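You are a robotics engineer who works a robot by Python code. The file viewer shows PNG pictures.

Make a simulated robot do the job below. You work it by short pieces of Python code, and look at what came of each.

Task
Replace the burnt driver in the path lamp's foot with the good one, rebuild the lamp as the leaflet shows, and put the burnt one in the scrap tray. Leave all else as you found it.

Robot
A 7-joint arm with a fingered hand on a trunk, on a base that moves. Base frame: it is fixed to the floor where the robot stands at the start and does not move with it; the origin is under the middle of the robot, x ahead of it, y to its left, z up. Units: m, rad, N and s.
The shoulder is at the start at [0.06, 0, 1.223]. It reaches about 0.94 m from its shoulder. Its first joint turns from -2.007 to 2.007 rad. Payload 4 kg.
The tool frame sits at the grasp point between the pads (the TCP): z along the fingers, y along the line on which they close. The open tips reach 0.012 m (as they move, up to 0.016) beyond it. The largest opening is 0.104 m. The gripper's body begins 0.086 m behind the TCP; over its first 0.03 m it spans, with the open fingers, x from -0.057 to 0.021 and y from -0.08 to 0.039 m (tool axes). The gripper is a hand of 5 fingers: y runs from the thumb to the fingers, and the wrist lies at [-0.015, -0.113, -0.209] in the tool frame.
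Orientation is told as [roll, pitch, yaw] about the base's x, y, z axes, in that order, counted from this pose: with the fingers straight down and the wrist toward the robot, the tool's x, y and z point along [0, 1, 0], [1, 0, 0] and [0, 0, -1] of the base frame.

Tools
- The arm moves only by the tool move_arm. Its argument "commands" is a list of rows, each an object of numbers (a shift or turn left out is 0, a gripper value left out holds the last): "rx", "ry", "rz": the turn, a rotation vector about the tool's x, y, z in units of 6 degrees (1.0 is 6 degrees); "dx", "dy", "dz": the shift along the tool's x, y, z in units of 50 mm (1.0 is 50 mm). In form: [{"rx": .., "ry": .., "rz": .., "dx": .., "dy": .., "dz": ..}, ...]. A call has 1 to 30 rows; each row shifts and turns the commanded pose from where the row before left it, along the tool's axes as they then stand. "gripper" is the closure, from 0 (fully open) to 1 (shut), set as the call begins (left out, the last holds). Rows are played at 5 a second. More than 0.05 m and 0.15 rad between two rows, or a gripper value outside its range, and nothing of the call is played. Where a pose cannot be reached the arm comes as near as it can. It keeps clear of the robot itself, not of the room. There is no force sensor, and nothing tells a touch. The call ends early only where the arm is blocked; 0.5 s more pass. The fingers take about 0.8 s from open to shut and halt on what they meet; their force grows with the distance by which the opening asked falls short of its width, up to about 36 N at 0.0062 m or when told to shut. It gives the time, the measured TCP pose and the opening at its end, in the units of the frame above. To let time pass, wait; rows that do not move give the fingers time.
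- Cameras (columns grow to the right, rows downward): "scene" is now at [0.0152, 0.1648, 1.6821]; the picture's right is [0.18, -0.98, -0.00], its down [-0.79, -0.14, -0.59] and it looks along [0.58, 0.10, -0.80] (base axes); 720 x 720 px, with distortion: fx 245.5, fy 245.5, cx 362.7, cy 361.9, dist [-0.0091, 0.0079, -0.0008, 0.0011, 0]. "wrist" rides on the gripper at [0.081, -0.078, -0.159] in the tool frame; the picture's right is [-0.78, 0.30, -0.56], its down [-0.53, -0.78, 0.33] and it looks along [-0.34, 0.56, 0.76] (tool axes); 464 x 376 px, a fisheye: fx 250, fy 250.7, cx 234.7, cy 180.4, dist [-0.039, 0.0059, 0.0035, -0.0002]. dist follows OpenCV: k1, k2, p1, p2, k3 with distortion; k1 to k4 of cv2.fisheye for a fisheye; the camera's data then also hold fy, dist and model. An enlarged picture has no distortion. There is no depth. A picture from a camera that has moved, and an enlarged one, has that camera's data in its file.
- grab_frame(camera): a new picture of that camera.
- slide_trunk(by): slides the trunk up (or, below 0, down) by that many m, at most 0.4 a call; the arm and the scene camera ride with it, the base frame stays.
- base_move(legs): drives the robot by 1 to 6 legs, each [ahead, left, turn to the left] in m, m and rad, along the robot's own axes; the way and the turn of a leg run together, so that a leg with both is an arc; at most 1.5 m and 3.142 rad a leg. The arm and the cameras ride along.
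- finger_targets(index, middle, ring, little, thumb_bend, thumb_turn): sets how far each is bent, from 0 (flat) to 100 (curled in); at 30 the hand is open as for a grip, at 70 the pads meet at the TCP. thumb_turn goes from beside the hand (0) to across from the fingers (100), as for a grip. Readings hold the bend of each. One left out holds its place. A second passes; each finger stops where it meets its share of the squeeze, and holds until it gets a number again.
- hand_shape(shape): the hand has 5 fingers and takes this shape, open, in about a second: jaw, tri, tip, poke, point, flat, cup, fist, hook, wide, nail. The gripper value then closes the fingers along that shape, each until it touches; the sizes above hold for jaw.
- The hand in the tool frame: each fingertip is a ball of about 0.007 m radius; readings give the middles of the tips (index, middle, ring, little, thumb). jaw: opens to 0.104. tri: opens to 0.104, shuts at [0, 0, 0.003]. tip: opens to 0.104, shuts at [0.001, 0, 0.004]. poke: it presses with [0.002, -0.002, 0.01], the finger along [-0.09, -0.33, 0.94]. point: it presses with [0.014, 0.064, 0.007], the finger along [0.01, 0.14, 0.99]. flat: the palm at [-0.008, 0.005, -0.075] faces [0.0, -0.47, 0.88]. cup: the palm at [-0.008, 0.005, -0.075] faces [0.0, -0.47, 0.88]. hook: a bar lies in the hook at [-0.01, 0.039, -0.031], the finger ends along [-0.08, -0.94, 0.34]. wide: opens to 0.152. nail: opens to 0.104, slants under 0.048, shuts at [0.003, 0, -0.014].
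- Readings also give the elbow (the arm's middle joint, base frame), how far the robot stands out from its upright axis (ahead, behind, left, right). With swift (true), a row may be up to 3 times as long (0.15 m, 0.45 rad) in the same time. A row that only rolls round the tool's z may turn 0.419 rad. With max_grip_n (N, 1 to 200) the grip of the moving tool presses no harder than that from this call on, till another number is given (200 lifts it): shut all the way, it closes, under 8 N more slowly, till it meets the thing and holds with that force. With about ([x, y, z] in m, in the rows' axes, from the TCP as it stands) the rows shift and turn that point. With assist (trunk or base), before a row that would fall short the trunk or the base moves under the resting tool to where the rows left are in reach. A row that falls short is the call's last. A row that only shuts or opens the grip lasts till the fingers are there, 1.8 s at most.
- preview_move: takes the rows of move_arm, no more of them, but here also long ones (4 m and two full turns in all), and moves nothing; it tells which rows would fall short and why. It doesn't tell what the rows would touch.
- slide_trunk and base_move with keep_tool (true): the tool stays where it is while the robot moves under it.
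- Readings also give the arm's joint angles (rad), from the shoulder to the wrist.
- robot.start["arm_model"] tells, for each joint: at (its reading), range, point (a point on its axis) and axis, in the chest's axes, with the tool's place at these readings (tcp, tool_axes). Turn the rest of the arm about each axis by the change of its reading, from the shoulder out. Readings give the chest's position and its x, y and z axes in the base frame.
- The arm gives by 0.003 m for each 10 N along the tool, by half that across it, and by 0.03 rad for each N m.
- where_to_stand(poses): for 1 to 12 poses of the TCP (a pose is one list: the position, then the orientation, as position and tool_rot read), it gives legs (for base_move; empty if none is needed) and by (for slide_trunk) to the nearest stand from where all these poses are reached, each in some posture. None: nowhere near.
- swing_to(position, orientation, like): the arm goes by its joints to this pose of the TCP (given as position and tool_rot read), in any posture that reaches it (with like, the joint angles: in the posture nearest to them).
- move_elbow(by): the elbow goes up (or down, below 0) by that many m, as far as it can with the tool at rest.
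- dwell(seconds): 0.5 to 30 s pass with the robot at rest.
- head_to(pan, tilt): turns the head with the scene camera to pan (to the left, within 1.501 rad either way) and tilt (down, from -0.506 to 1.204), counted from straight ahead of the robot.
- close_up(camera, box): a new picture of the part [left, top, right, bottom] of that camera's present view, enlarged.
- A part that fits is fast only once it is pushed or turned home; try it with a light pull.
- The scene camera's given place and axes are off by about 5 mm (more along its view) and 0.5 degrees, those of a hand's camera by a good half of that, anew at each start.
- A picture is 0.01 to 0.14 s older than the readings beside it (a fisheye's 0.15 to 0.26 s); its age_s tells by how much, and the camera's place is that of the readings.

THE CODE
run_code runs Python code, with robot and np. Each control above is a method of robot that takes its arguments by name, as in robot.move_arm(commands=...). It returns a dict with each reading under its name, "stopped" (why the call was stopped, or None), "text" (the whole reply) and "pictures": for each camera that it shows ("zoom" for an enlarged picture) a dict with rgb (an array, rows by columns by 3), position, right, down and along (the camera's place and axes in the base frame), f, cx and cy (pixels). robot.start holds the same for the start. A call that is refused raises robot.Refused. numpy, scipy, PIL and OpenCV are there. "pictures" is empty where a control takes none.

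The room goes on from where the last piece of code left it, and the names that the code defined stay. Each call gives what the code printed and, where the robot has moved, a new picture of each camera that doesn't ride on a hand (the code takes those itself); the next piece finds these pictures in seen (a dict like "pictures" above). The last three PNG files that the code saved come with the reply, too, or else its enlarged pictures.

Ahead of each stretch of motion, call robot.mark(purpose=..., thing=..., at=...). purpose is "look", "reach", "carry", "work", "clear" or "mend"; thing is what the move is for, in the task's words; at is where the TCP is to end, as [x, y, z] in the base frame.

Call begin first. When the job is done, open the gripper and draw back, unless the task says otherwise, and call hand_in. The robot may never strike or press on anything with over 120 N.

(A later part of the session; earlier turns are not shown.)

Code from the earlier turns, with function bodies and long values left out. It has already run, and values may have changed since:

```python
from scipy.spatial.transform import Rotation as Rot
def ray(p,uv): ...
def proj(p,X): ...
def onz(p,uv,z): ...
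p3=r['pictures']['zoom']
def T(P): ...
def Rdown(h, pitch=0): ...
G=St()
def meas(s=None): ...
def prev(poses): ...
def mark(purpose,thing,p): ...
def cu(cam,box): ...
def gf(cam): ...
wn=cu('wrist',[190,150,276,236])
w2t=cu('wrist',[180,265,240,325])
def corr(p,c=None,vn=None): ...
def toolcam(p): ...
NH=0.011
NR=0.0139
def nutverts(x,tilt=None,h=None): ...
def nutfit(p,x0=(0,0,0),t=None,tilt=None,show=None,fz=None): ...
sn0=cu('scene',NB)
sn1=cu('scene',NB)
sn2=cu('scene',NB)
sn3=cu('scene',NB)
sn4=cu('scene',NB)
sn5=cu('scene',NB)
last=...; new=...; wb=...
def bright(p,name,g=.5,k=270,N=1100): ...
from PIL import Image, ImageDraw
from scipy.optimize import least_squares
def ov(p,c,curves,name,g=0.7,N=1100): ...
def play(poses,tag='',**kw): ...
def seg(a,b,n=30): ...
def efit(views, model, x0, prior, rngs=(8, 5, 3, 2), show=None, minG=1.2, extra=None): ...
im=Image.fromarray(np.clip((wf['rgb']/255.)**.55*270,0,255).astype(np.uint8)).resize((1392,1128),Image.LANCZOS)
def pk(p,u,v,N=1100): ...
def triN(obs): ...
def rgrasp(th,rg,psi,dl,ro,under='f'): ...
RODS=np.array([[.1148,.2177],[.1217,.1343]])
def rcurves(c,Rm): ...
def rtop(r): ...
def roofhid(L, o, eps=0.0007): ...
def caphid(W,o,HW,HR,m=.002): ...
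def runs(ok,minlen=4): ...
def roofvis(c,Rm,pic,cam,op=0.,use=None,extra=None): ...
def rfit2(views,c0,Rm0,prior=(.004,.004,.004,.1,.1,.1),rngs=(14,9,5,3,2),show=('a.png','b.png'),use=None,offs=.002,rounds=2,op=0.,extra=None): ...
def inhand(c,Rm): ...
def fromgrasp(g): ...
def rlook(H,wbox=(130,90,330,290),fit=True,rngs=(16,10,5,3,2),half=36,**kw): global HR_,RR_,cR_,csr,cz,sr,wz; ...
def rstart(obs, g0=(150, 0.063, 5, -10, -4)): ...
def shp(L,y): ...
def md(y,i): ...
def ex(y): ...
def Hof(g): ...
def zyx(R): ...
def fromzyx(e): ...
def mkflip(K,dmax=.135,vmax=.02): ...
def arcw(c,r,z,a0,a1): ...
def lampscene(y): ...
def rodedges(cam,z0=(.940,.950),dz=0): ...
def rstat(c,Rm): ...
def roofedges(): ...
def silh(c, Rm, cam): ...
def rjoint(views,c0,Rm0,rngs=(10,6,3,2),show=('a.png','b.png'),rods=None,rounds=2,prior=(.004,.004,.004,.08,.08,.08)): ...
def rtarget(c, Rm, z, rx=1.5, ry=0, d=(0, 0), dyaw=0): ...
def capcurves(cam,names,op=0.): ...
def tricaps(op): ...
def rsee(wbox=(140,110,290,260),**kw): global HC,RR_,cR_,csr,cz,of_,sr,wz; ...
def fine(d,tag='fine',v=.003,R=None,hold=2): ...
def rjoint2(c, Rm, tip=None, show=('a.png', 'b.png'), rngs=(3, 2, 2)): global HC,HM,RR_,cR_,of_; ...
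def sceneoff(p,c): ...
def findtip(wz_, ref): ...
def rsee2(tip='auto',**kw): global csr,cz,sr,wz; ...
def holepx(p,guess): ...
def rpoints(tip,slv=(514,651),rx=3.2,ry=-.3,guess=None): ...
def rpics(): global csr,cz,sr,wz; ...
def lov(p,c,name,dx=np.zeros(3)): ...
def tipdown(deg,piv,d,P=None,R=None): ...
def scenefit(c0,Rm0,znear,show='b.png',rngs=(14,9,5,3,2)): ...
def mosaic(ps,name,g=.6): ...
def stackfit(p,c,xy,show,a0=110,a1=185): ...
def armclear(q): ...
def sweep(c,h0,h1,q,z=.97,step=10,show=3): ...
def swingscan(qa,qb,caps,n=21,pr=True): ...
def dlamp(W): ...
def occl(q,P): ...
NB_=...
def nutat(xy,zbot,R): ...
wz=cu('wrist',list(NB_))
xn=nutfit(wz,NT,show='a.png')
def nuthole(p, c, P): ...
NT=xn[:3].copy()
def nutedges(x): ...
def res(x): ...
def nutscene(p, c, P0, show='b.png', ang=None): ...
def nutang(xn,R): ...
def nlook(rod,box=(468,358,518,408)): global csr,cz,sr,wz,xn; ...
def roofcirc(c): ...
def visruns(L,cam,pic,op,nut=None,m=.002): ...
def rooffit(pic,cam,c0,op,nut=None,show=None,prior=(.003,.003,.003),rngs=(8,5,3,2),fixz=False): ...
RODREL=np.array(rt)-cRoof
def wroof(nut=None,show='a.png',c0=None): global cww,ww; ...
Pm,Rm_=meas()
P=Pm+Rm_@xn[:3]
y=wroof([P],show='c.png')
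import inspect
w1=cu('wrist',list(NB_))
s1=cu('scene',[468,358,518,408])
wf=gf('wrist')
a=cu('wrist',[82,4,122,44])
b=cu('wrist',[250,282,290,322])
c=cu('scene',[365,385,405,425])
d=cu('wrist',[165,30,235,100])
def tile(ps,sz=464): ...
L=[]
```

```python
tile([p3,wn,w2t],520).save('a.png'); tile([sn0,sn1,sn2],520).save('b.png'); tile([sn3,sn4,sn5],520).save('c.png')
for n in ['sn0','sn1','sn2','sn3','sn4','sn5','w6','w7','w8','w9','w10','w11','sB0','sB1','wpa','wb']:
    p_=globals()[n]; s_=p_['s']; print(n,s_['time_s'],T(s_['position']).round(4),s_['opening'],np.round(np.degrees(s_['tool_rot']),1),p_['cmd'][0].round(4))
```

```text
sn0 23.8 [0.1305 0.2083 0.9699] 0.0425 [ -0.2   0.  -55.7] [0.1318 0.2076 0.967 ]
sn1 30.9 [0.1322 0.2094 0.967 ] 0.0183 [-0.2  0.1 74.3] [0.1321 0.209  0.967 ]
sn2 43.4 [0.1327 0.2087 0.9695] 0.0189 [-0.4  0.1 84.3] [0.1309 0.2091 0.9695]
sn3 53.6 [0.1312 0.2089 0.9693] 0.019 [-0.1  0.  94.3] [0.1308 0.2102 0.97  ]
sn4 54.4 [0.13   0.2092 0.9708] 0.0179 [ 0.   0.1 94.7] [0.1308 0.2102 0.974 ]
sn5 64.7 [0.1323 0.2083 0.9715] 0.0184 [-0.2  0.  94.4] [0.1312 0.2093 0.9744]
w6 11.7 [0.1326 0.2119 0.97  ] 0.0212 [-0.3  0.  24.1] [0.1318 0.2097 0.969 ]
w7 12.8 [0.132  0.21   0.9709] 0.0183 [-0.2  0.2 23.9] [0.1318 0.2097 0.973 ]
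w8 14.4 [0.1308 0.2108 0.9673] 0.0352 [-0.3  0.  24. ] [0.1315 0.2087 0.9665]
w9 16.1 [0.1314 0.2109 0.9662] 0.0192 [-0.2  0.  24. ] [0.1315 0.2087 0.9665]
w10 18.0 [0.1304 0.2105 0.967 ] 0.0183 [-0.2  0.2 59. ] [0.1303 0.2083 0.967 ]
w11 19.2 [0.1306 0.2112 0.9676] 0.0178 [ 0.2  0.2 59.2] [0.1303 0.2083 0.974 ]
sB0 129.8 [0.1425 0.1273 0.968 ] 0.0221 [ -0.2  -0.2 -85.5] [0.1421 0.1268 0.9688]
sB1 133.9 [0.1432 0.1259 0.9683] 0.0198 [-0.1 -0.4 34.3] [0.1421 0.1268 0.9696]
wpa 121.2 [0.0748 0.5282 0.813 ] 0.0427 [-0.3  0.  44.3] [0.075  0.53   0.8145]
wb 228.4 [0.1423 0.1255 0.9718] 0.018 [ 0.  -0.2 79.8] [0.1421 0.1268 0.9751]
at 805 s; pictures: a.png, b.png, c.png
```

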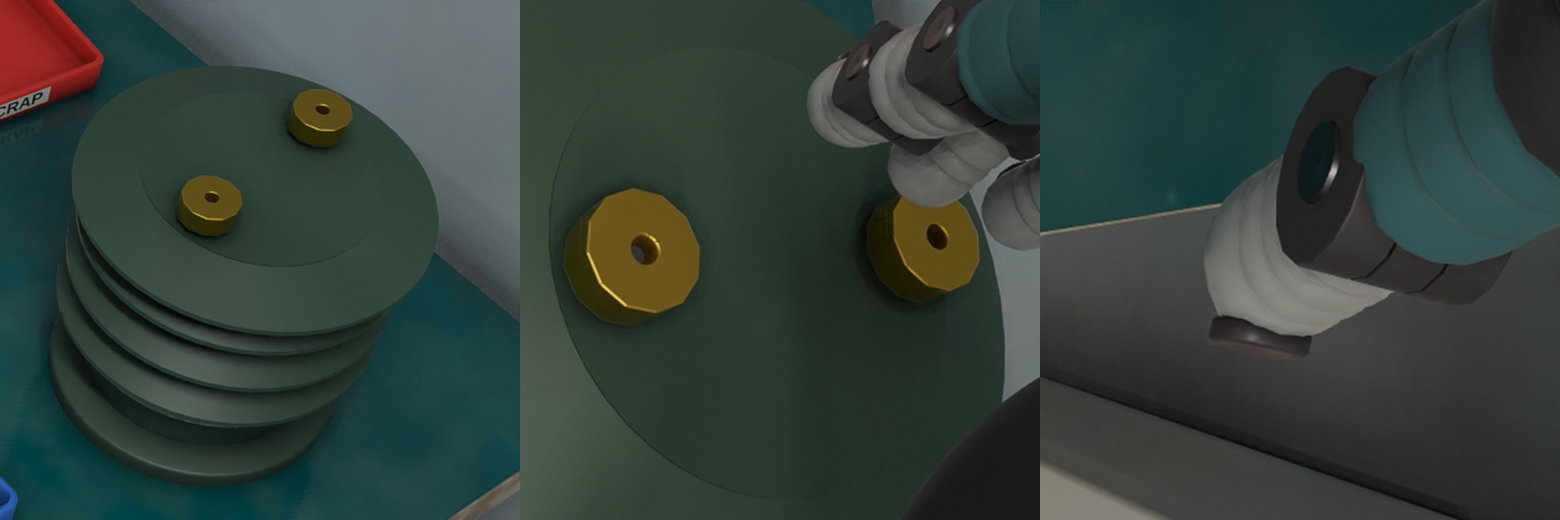

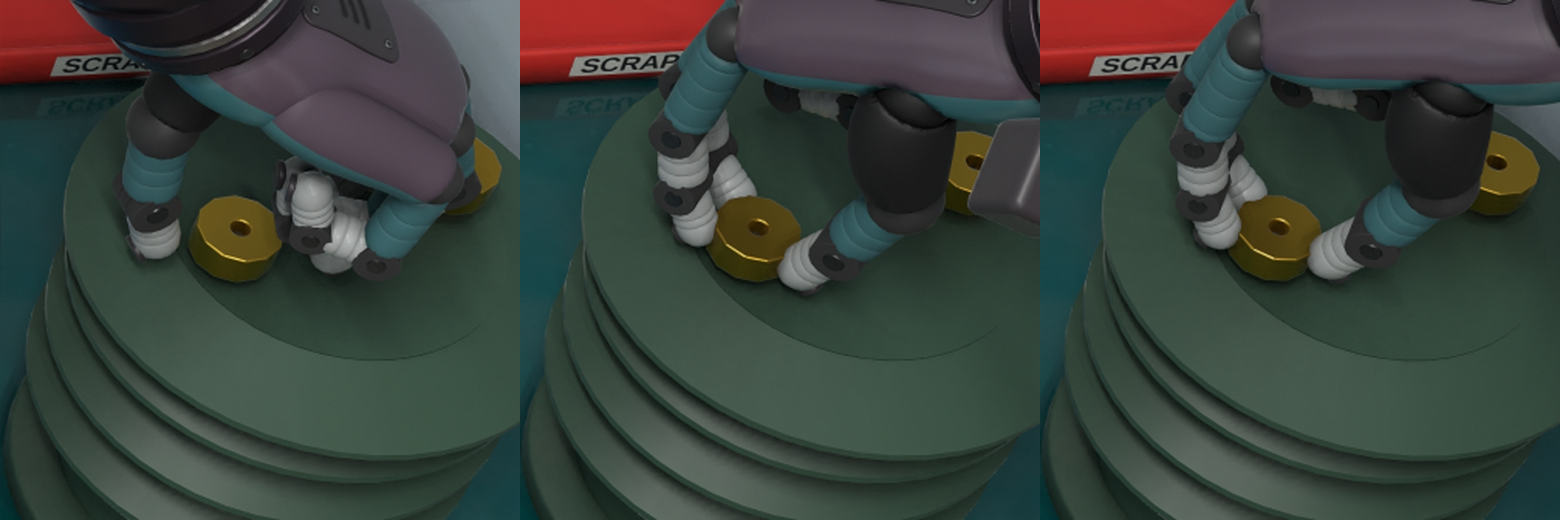

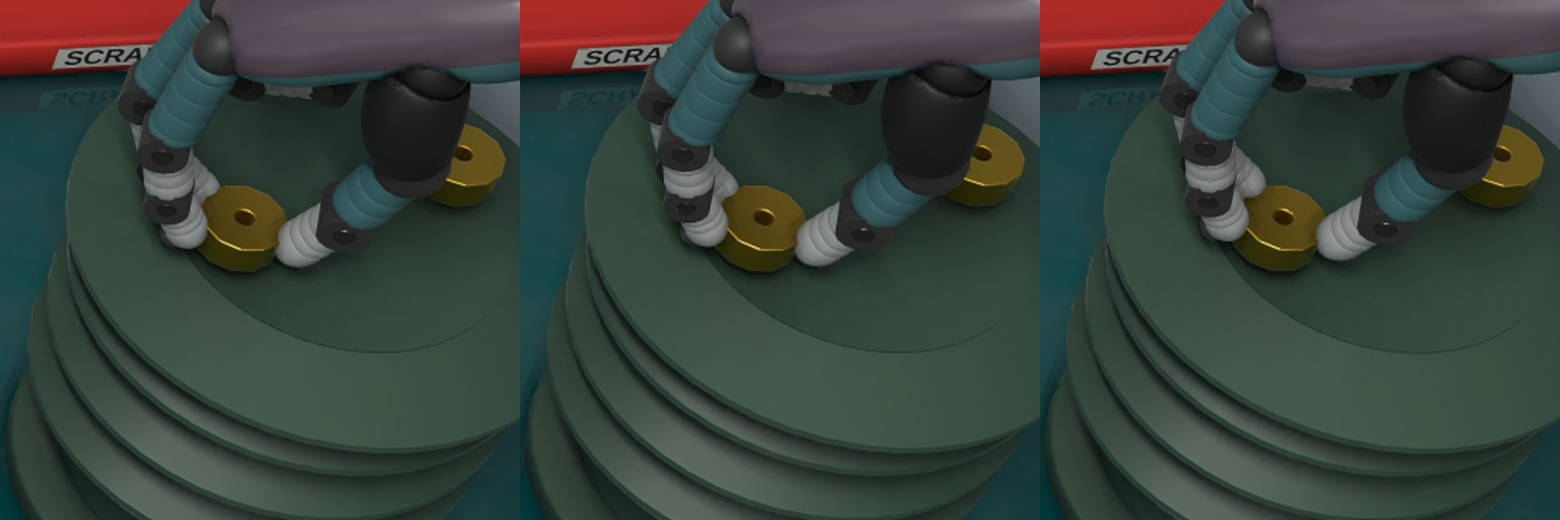

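```python
cb=corr(b)
print(cb['position'], b['f'])
pts=[]
for z in [0.9527,0.957,0.9645,0.9693]:
    print(z, proj(cb,np.r_[RODS[1],z]).round(1))
for z in [0.9527,0.957,0.9645,0.9693]:
    print('tip on',z, onz(cb,269,231,z).round(4))
im=Image.fromarray(b['rgb']).resize((928,928),Image.LANCZOS); im.crop((300,300,640,600)).resize((1020,900),Image.LANCZOS).save('a.png')
Pm,Rm_=meas(); xn=nutfit(w1,NT,show='b.png'); P=Pm+Rm_@xn[:3]; print(P)
y=wroof(P,show='c.png'); print(y, RODREL, P[:2]-(y[:2]+RODREL[0][:2]))
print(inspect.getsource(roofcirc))
```

```text
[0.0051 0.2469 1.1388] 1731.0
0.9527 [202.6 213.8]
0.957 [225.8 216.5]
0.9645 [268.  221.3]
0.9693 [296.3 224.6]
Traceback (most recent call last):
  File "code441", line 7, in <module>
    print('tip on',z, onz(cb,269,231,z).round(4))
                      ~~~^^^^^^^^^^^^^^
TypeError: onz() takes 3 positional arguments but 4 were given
at 805 s; pictures: none, as the robot has not moved
```

```python
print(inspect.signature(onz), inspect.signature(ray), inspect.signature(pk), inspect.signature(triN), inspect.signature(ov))
im=Image.fromarray(b['rgb']).resize((928,928),Image.LANCZOS); im.crop((300,300,640,600)).resize((1020,900),Image.LANCZOS).save('a.png')
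Pm,Rm_=meas(); xn=nutfit(w1,NT,show='b.png'); P=Pm+Rm_@xn[:3]; print(P)
y=wroof(P,show='c.png'); print(y, RODREL, P[:2]-(y[:2]+RODREL[0][:2]))
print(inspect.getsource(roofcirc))
```

```text
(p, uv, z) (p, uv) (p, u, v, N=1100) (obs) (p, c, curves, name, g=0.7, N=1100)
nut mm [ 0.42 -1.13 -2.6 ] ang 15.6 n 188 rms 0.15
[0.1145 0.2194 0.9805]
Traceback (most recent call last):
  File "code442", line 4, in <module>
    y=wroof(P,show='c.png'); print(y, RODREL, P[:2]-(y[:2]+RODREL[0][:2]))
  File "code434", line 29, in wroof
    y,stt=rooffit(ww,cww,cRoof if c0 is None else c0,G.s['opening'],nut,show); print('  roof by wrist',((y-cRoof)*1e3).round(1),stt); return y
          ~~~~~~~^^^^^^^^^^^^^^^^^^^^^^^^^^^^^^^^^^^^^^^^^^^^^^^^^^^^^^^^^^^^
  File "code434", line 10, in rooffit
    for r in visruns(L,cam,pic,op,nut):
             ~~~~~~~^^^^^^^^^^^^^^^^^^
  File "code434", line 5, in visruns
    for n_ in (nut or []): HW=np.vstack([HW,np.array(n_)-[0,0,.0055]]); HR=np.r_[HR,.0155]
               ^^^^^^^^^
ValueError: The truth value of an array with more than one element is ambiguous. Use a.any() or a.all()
at 805 s; pictures: a.png, b.png
```

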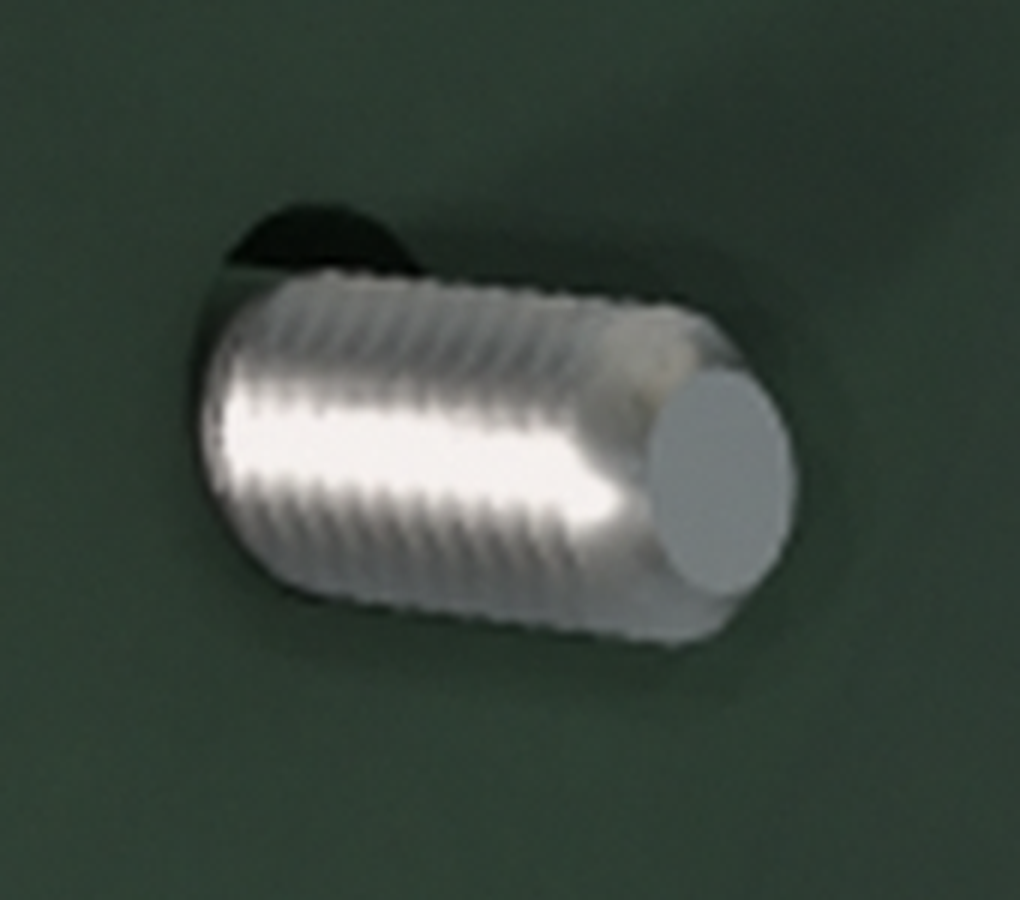

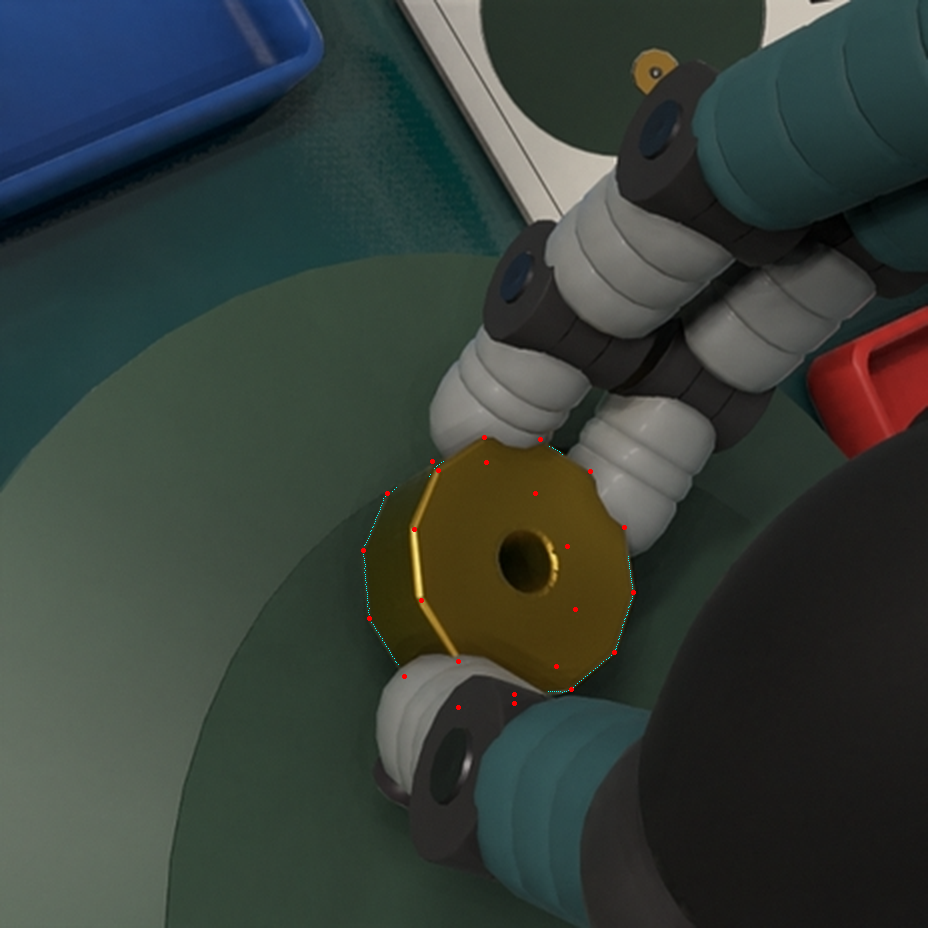

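```python
for n in ['w6','w7','w8','w9','w10','w11','wb','wpa','wpb']:
    p_=globals()[n]
    try:
        x=nutfit(p_,NT); Pm_,Rm2=meas(p_['s']); print(n,p_['s']['time_s'],(Pm_+Rm2@x[:3]).round(4))
    except Exception as e: print(n,e)
tile([wb,last,new],520).save('a.png')
y=wroof([P],show='c.png'); print(y, RODREL, P[:2]-(y[:2]+RODREL[0][:2]))
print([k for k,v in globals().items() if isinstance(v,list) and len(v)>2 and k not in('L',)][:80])
```

```text
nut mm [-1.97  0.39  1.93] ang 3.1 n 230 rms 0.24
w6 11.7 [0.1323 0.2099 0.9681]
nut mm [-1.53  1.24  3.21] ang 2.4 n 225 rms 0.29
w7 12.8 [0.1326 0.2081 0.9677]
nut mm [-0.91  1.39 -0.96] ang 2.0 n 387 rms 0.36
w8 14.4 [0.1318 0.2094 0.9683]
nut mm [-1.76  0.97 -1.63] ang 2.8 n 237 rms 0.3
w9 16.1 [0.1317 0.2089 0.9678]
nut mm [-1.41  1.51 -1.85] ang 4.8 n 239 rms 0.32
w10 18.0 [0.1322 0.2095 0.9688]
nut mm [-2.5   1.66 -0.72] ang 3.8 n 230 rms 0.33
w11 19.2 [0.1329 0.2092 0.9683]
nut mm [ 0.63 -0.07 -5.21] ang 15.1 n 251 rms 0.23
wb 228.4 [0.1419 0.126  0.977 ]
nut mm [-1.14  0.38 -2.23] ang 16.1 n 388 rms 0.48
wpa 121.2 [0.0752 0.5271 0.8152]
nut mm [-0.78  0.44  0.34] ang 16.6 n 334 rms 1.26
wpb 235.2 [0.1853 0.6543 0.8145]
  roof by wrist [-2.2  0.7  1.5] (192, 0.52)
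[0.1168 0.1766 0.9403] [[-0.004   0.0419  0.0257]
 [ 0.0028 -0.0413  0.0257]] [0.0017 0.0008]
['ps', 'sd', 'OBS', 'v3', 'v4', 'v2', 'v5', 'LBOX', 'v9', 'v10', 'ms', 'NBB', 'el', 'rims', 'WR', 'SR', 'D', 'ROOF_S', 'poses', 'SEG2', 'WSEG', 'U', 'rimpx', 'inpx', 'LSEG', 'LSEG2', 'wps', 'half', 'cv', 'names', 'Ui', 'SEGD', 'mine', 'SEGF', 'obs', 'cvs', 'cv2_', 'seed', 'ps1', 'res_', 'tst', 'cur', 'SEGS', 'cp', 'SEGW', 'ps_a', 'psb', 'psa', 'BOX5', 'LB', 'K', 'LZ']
at 805 s; pictures: a.png, c.png
```

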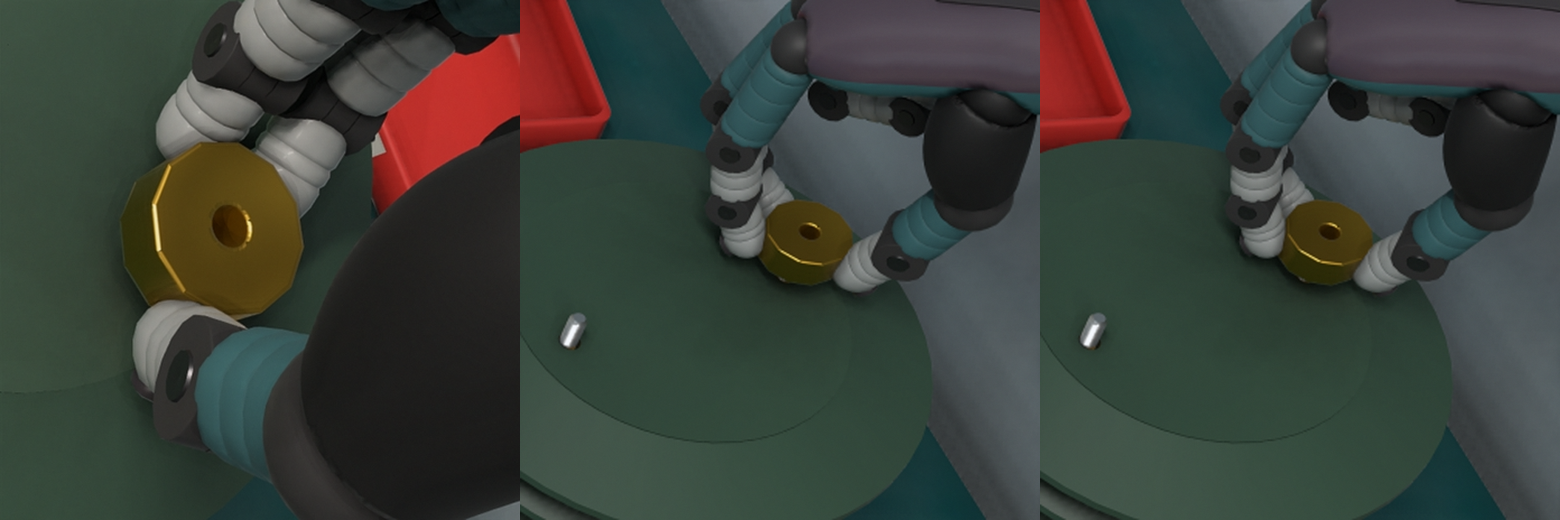

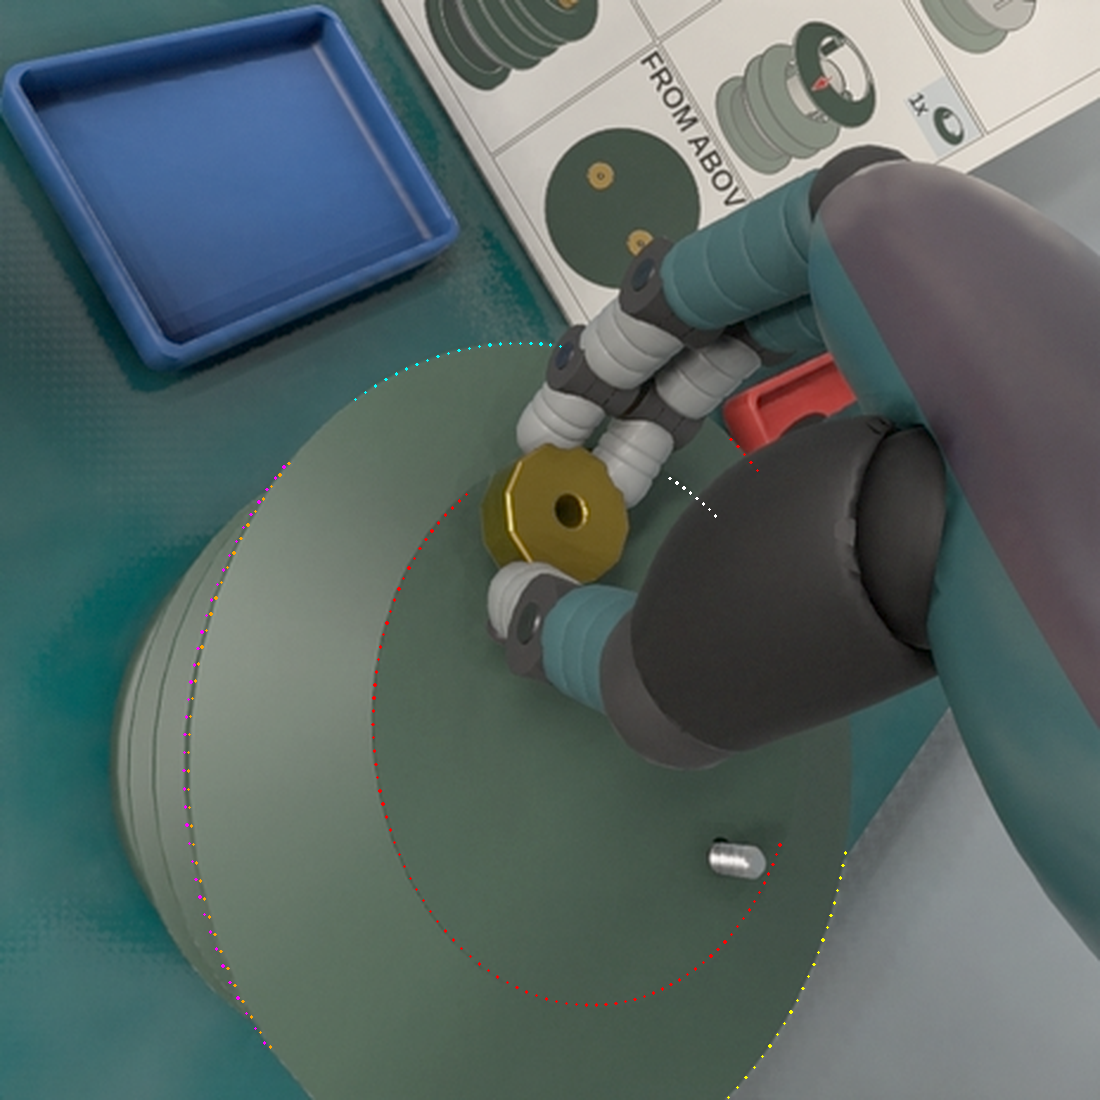

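```python
def narc(c,h0,h1,z0,z1,ct,step=8):
    n=max(int(np.ceil(abs(h1-h0)/step)),1)+1;w=np.ones(n);w[0]=w[-1]=.5;f=np.cumsum(w)/w.sum();out=[]
    for a in f:
        R=Rdown(h0+(h1-h0)*a); out.append((np.r_[c[:2],z0+(z1-z0)*a]-R@np.r_[ct[:2],0],R))
    return out
ctA=np.array([.0004,-.0011]); cA=(G.p+G.R@np.r_[ctA,0])[:2]; print(cA)
q=np.array(G.s['joint angles'])
sweep(cA,32,-178,q,z=.975,step=10,show=3)
ps=narc(cA,32,-178,.9752,.9742,ctA); print(len(ps))
prev([(G.p+[0,0,.0036],G.R)]+ps)
```

```text
[0.1137 0.2178]
  h 32.0 [-0.12  1.34 -1.21  1.54  1.8   1.67 -2.33] 0.0 dq 0 elb [0.07 0.47 1.3 ] wall 0.12
  h 2.0 [-0.25  1.29 -1.2   1.76  1.97  1.41 -2.02] 0.0 dq 0.11 elb [0.08 0.51 1.32] wall 0.174
  h -28.0 [-0.41  1.25 -1.21  1.92  2.1   1.07 -1.64] 0.0 dq 0.14 elb [0.07 0.57 1.33] wall 0.175
  h -58.0 [-0.56  1.21 -1.18  1.95  1.99  0.65 -1.06] 0.0 dq 0.23 elb [0.07 0.62 1.34] wall 0.18
  h -88.0 [-0.7   1.38 -1.31  1.85  1.42  0.63  0.06] 0.0 dq 0.39 elb [0.07 0.66 1.29] wall 0.195
  h -118.0 [-0.69  1.59 -1.48  1.65  1.12  1.02  0.87] 0.0 dq 0.22 elb [0.08 0.66 1.22] wall 0.198
  h -148.0 [-0.56  1.64 -1.54  1.41  1.    1.41  1.42] 0.0 dq 0.17 elb [0.09 0.62 1.2 ] wall 0.191
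  h -178.0 [-0.39  1.63 -1.54  1.17  1.    1.74  1.89] 0.0 dq 0.16 elb [0.09 0.56 1.2 ] wall 0.134
28
every row is in reach
fingertips at the last pose, as now bent (base frame): [[0.693, -0.026, 0.971], [0.682, -0.014, 0.972], [0.683, 0.011, 1.041], [0.675, 0.021, 1.046], [0.712, 0.004, 0.972]]
at 805 s; pictures: scene
```

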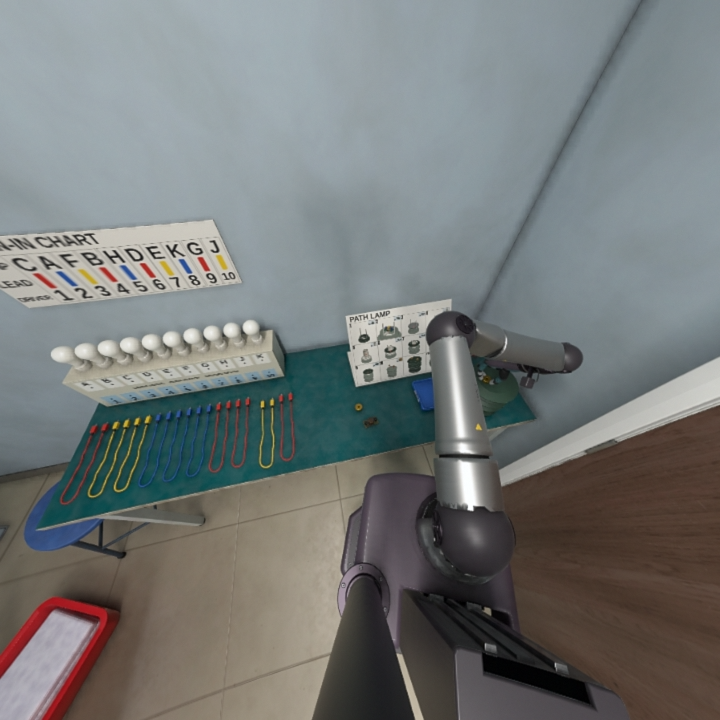

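```python
def wl(k,show=True):
    global wz,xn,Pn,yr
    wz=cu('wrist',list(NB_)); xn=nutfit(wz,NT,show='a.png' if show else None); Pm,Rm_=meas(); Pn=Pm+Rm_@xn[:3]
    oth=[np.r_[RODS[1-k],.968]] if OTHER else []
    yr=wroof([Pn]+oth,show='c.png' if show else None)
    print('  nut top',Pn.round(4),'over roof mm %.1f'%((Pn[2]-yr[2])*1e3),'nut-rod',((Pn[:2]-yr[:2]-RODREL[k][:2])*1e3).round(1),'world ang',round(np.degrees(nutang(xn,Rm_))%30,1))
OTHER=False
wl(0,False)
mark('work','nut on the left rod',ps[-1][0])
play([(G.p+[0,0,.0036],G.R)]+ps+[ps[-1]],'stroke1')
wl(0)
```

```text
nut mm [ 0.41 -1.12 -2.58] ang 15.4 n 185 rms 0.16
  roof by wrist [-2.2  0.8  1.4] (182, 0.49)
  nut top [0.1145 0.2194 0.9805] over roof mm 40.2 nut-rod [1.6 0.8] world ang 16.6
stroke1 t 811.9 stop None pos [0.1137 0.2189 0.9761] err mm [1.1 0.8 1.9] rot [ 0.11  0.12 -0.09] open 0.0196 q [-0.4   1.59 -1.49  1.2   0.95  1.71  1.9 ] elb [0.09 0.56 1.21]
nut mm [-1.49  0.18  3.66] ang 16.1 n 116 rms 0.28
  roof by wrist [ 1.9 -1.9  1.7] (206, 0.53)
  nut top [0.1135 0.2204 0.9724] over roof mm 31.9 nut-rod [-3.4  4.5] world ang 15.8
at 812 s; pictures: scene, a.png, c.png
```

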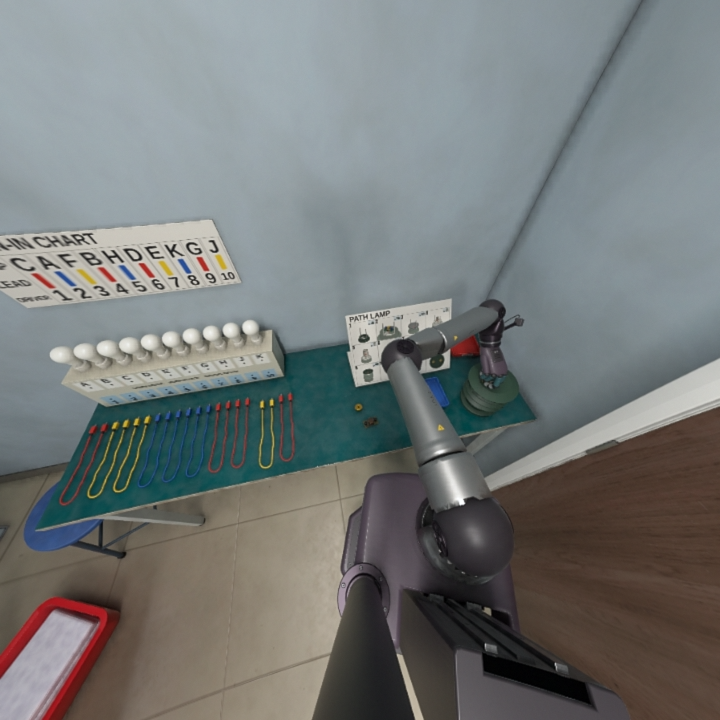

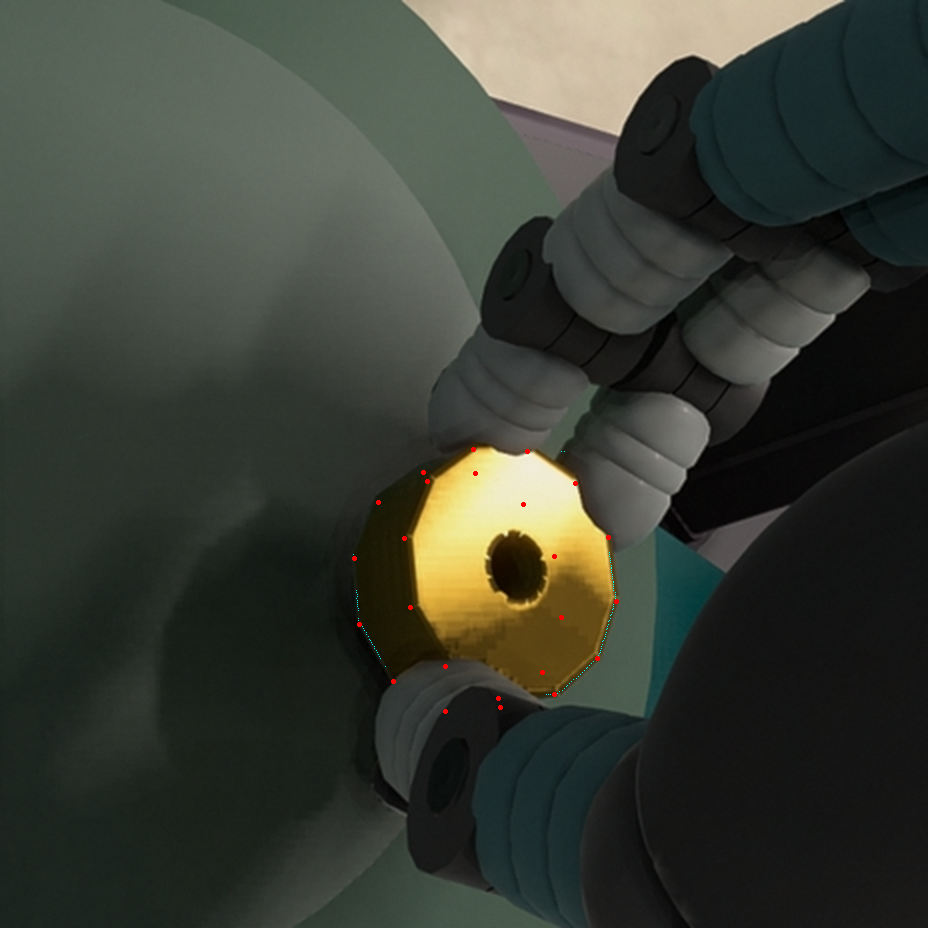

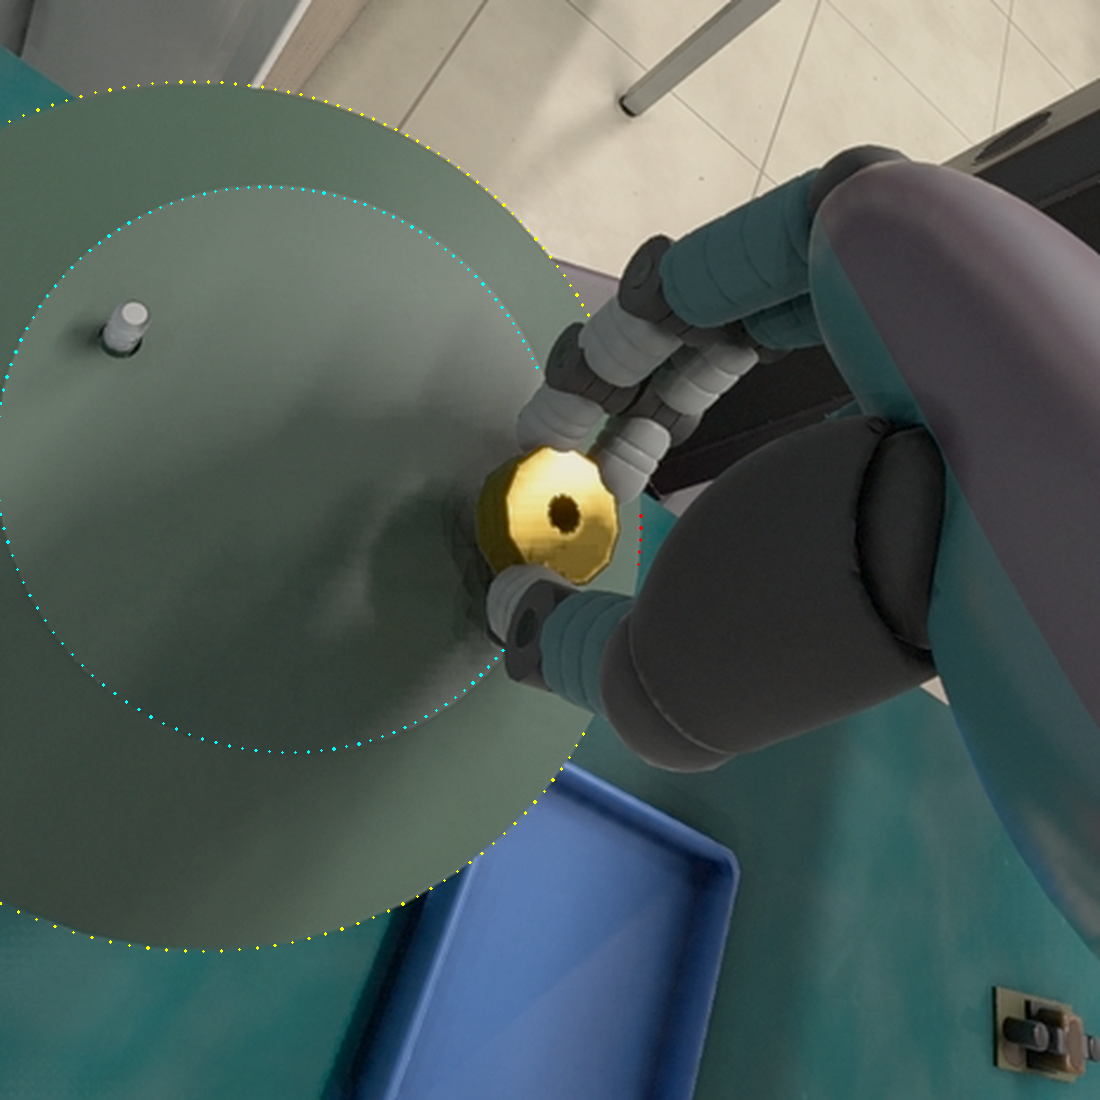

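```python
s2=cu('scene',[470,360,516,406]); w2=cu('wrist',[200,195,260,255])
Image.fromarray(s2['rgb']).save('b.png'); Image.fromarray(w2['rgb']).resize((928,928),Image.LANCZOS).save('a.png')
```

```text
at 812 s; pictures: b.png, a.png
```

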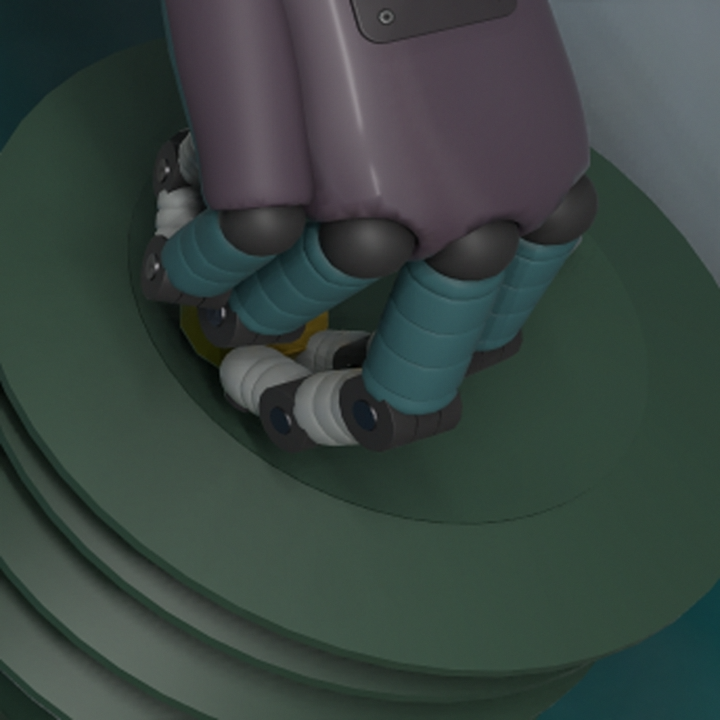

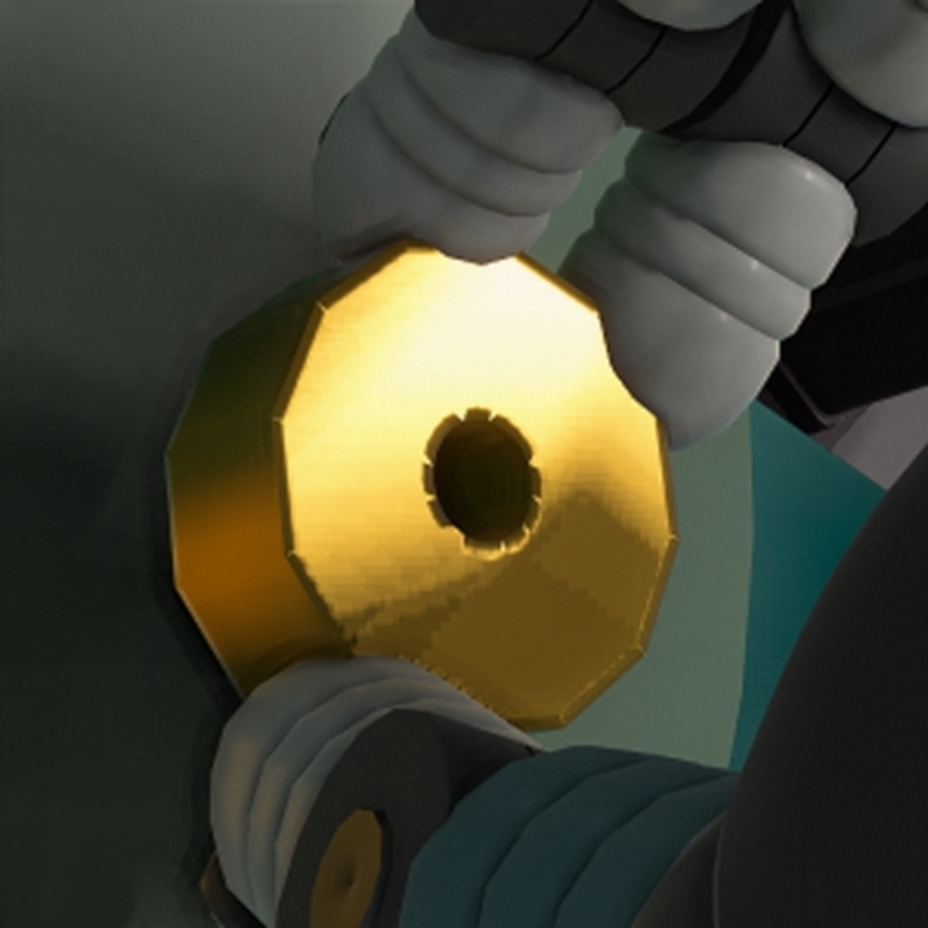

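```python
def nut6(pic,x0,show='a.png',rngs=(8,5,3,2)):
    t=toolcam(pic); o=np.array(t['position']); Pc,Rr,N=tricaps(pic['s']['opening'])
    def curves(x):
        Tl=Rot.from_rotvec([x[4],x[5],0]).as_matrix(); A=x[3]+np.arange(13)*np.pi/6
        V=np.c_[NR*np.cos(A),NR*np.sin(A),0*A]; L=[]
        for i in range(12): L.append(seg(V[i],V[i+1],9)[1:-1])
        for i in range(12): L.append(seg(V[i],V[i+1],9)[1:-1]+[0,0,NH])
        return [l@Tl.T+x[:3] for l in L]
    x0=np.array(x0,float); L=curves(x0); keep=[]
    for i,l in enumerate(L):
        m=l.mean(0); nrm=L[i%12].mean(0)-x0[:3]; facing=nrm@(o-m)/np.linalg.norm(nrm)/np.linalg.norm(o-m)
        if i>=12 and facing<.1: continue
        if caphid(l,o,Pc,Rr,.0003).mean()>.3: continue
        keep.append(i)
    x,stt=efit([(pic,t)],lambda x,i:[curves(x)[k] for k in keep],x0,[.004,.004,.004,.2,.3,.3],rngs=rngs,show=[show] if show else None)
    print('nut6 mm',(x[:3]*1e3).round(2),'ang',round(np.degrees(x[3])%30,1),'tilt xy deg',np.degrees(x[4:]).round(1),stt,keep); return x
t_=toolcam(w2)
top=np.array([(322,304),(274,420),(288,557),(565,727),(644,652),(679,540)])/2-.25; bot=np.array([(210,342),(167,455),(177,588)])/2-.25
best=None
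x00=np.r_[0,0,0,np.radians(15)]; V=proj(t_,nutverts(x00)); 
it=[np.linalg.norm(V[:12]-p_,axis=1).argmin() for p_ in top]; ib=[12+np.linalg.norm(V[12:]-p_,axis=1).argmin() for p_ in bot]; print(it,ib)
def rs(x):
    V=proj(t_,nutverts(x[:4],Rot.from_rotvec([x[4],x[5],0]).as_matrix())); return np.r_[(V[it]-top).ravel(),(V[ib]-bot).ravel()]
o=least_squares(rs,np.r_[x00,0,0],x_scale=[.001]*3+[.05]*3); print((o.x[:3]*1e3).round(2),np.degrees(o.x[3:]).round(1),np.abs(o.fun).max())
x6=nut6(w2,o.x,rngs=(4,3,2))
x6b=nut6(w1,np.r_[.0004,-.0011,-.0026,np.radians(15.5),0,0],show='b.png',rngs=(4,3,2))
```

```text
[np.int64(0), np.int64(11), np.int64(10), np.int64(7), np.int64(6), np.int64(5)] [np.int64(12), np.int64(23), np.int64(22)]
[ 0.6  -1.65 -1.19] [14.8  0.4  3.7] 1.146178847247711
nut6 mm [ 0.6  -1.65 -1.19] ang 14.8 tilt xy deg [0.4 3.7] (0, nan) []
nut6 mm [ 0.4 -1.1 -2.6] ang 15.5 tilt xy deg [0. 0.] (0, nan) []
at 812 s; pictures: a.png, b.png
```

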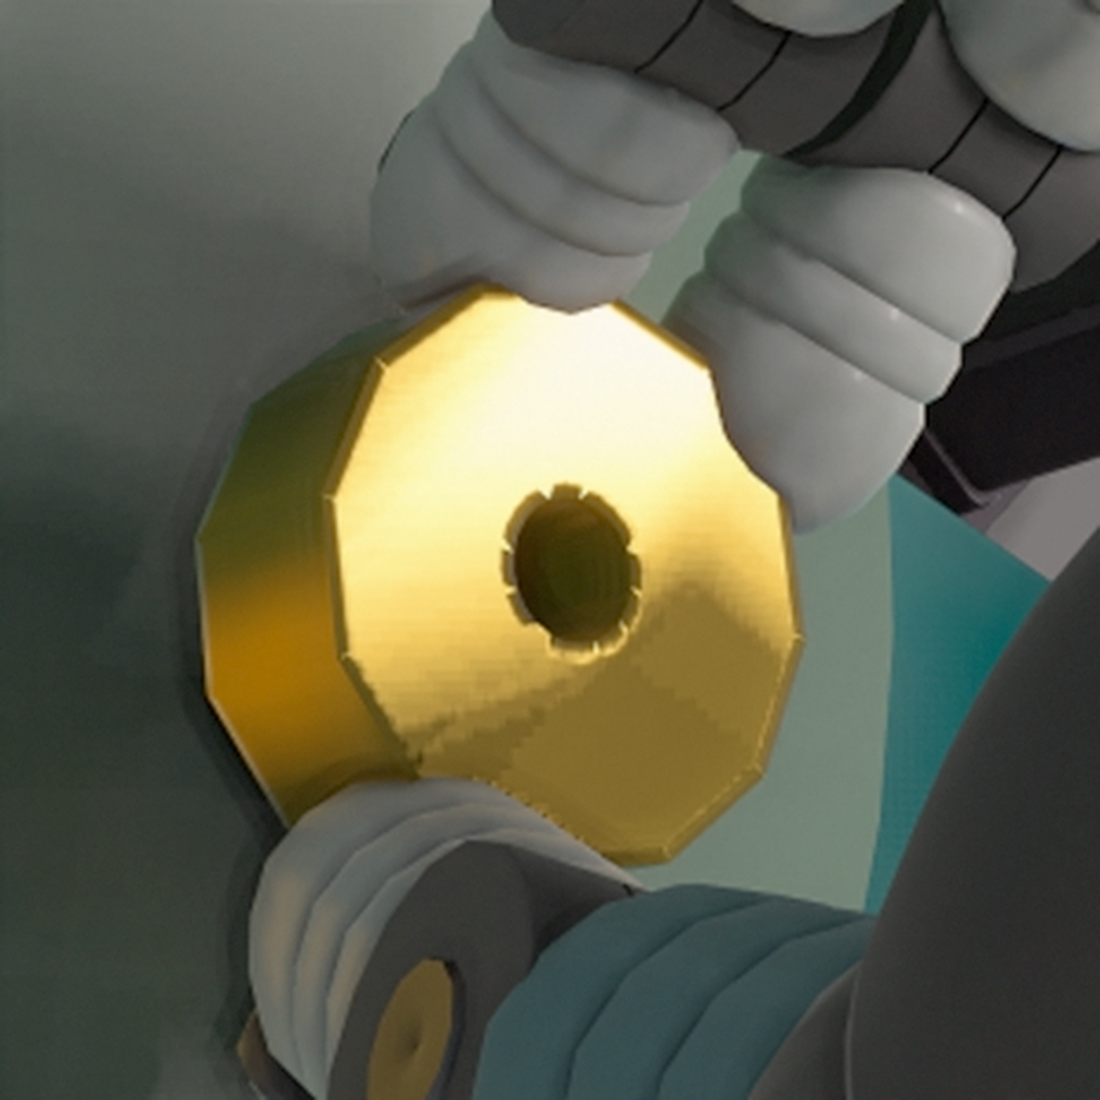

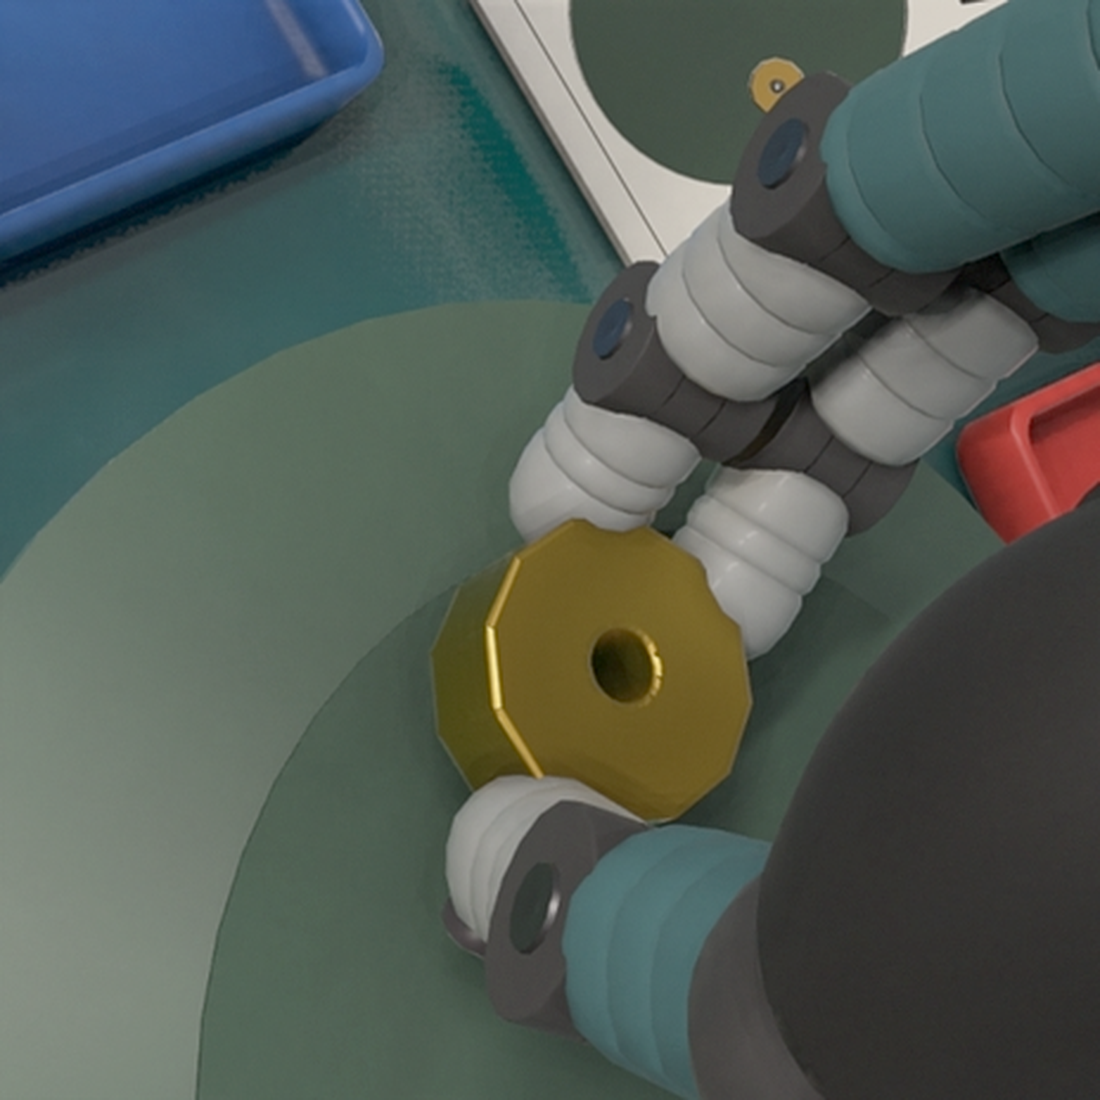

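```python
def nut6(pic,x0,show='a.png',rngs=(8,5,3,2),notilt=False,quiet=False):
    t=toolcam(pic); o=np.array(t['position']); Pc,Rr,N=tricaps(pic['s']['opening']); k_=Pc[:,2]>-.045; Pc=Pc[k_]; Rr=Rr[k_]
    def curves(x):
        Tl=Rot.from_rotvec([x[4],x[5],0]).as_matrix(); A=x[3]+np.arange(13)*np.pi/6
        V=np.c_[NR*np.cos(A),NR*np.sin(A),0*A]; L=[]
        for i in range(12): L.append(seg(V[i],V[i+1],9)[1:-1]+[0,0,.0003])
        for i in range(12): L.append(seg(V[i],V[i+1],9)[1:-1]+[0,0,NH-.0003])
        return [l@Tl.T+x[:3] for l in L]
    x0=np.array(x0,float); L=curves(x0); keep=[]
    for i,l in enumerate(L):
        m=l.mean(0); nrm=L[i%12].mean(0)-x0[:3]; facing=nrm@(o-m)/np.linalg.norm(nrm)/np.linalg.norm(o-m)
        if i>=12 and facing<.1: continue
        if caphid(l,o,Pc,Rr,-.0005).mean()>.3: continue
        keep.append(i)
    pt=1e-4 if notilt else .3
    x,stt=efit([(pic,t)],lambda x,i:[curves(x)[k] for k in keep],x0,[.004,.004,.004,.2,pt,pt],rngs=rngs,show=[show] if show else None)
    if not quiet: print('nut6 mm',(x[:3]*1e3).round(2),'ang',round(np.degrees(x[3])%30,1),'tilt xy deg',np.degrees(x[4:]).round(1),stt,keep)
    return x
x6=nut6(w2,o.x,rngs=(4,3,2))
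x6b=nut6(w1,np.r_[.0004,-.0011,-.0026,np.radians(15.5),0,0],show='b.png',rngs=(4,3,2))
```

```text
nut6 mm [ 0.51 -2.13 -1.44] ang 14.8 tilt xy deg [0.2 6.6] (91, 0.45) [0, 1, 2, 3, 4, 5, 6, 9, 10, 11, 12, 21, 22, 23]
nut6 mm [ 1.11 -1.53 -4.19] ang 16.9 tilt xy deg [ 2.9 -0.4] (81, 0.26) [0, 2, 3, 4, 5, 6, 9, 10, 11, 21, 22, 23]
at 812 s; pictures: a.png, b.png
```

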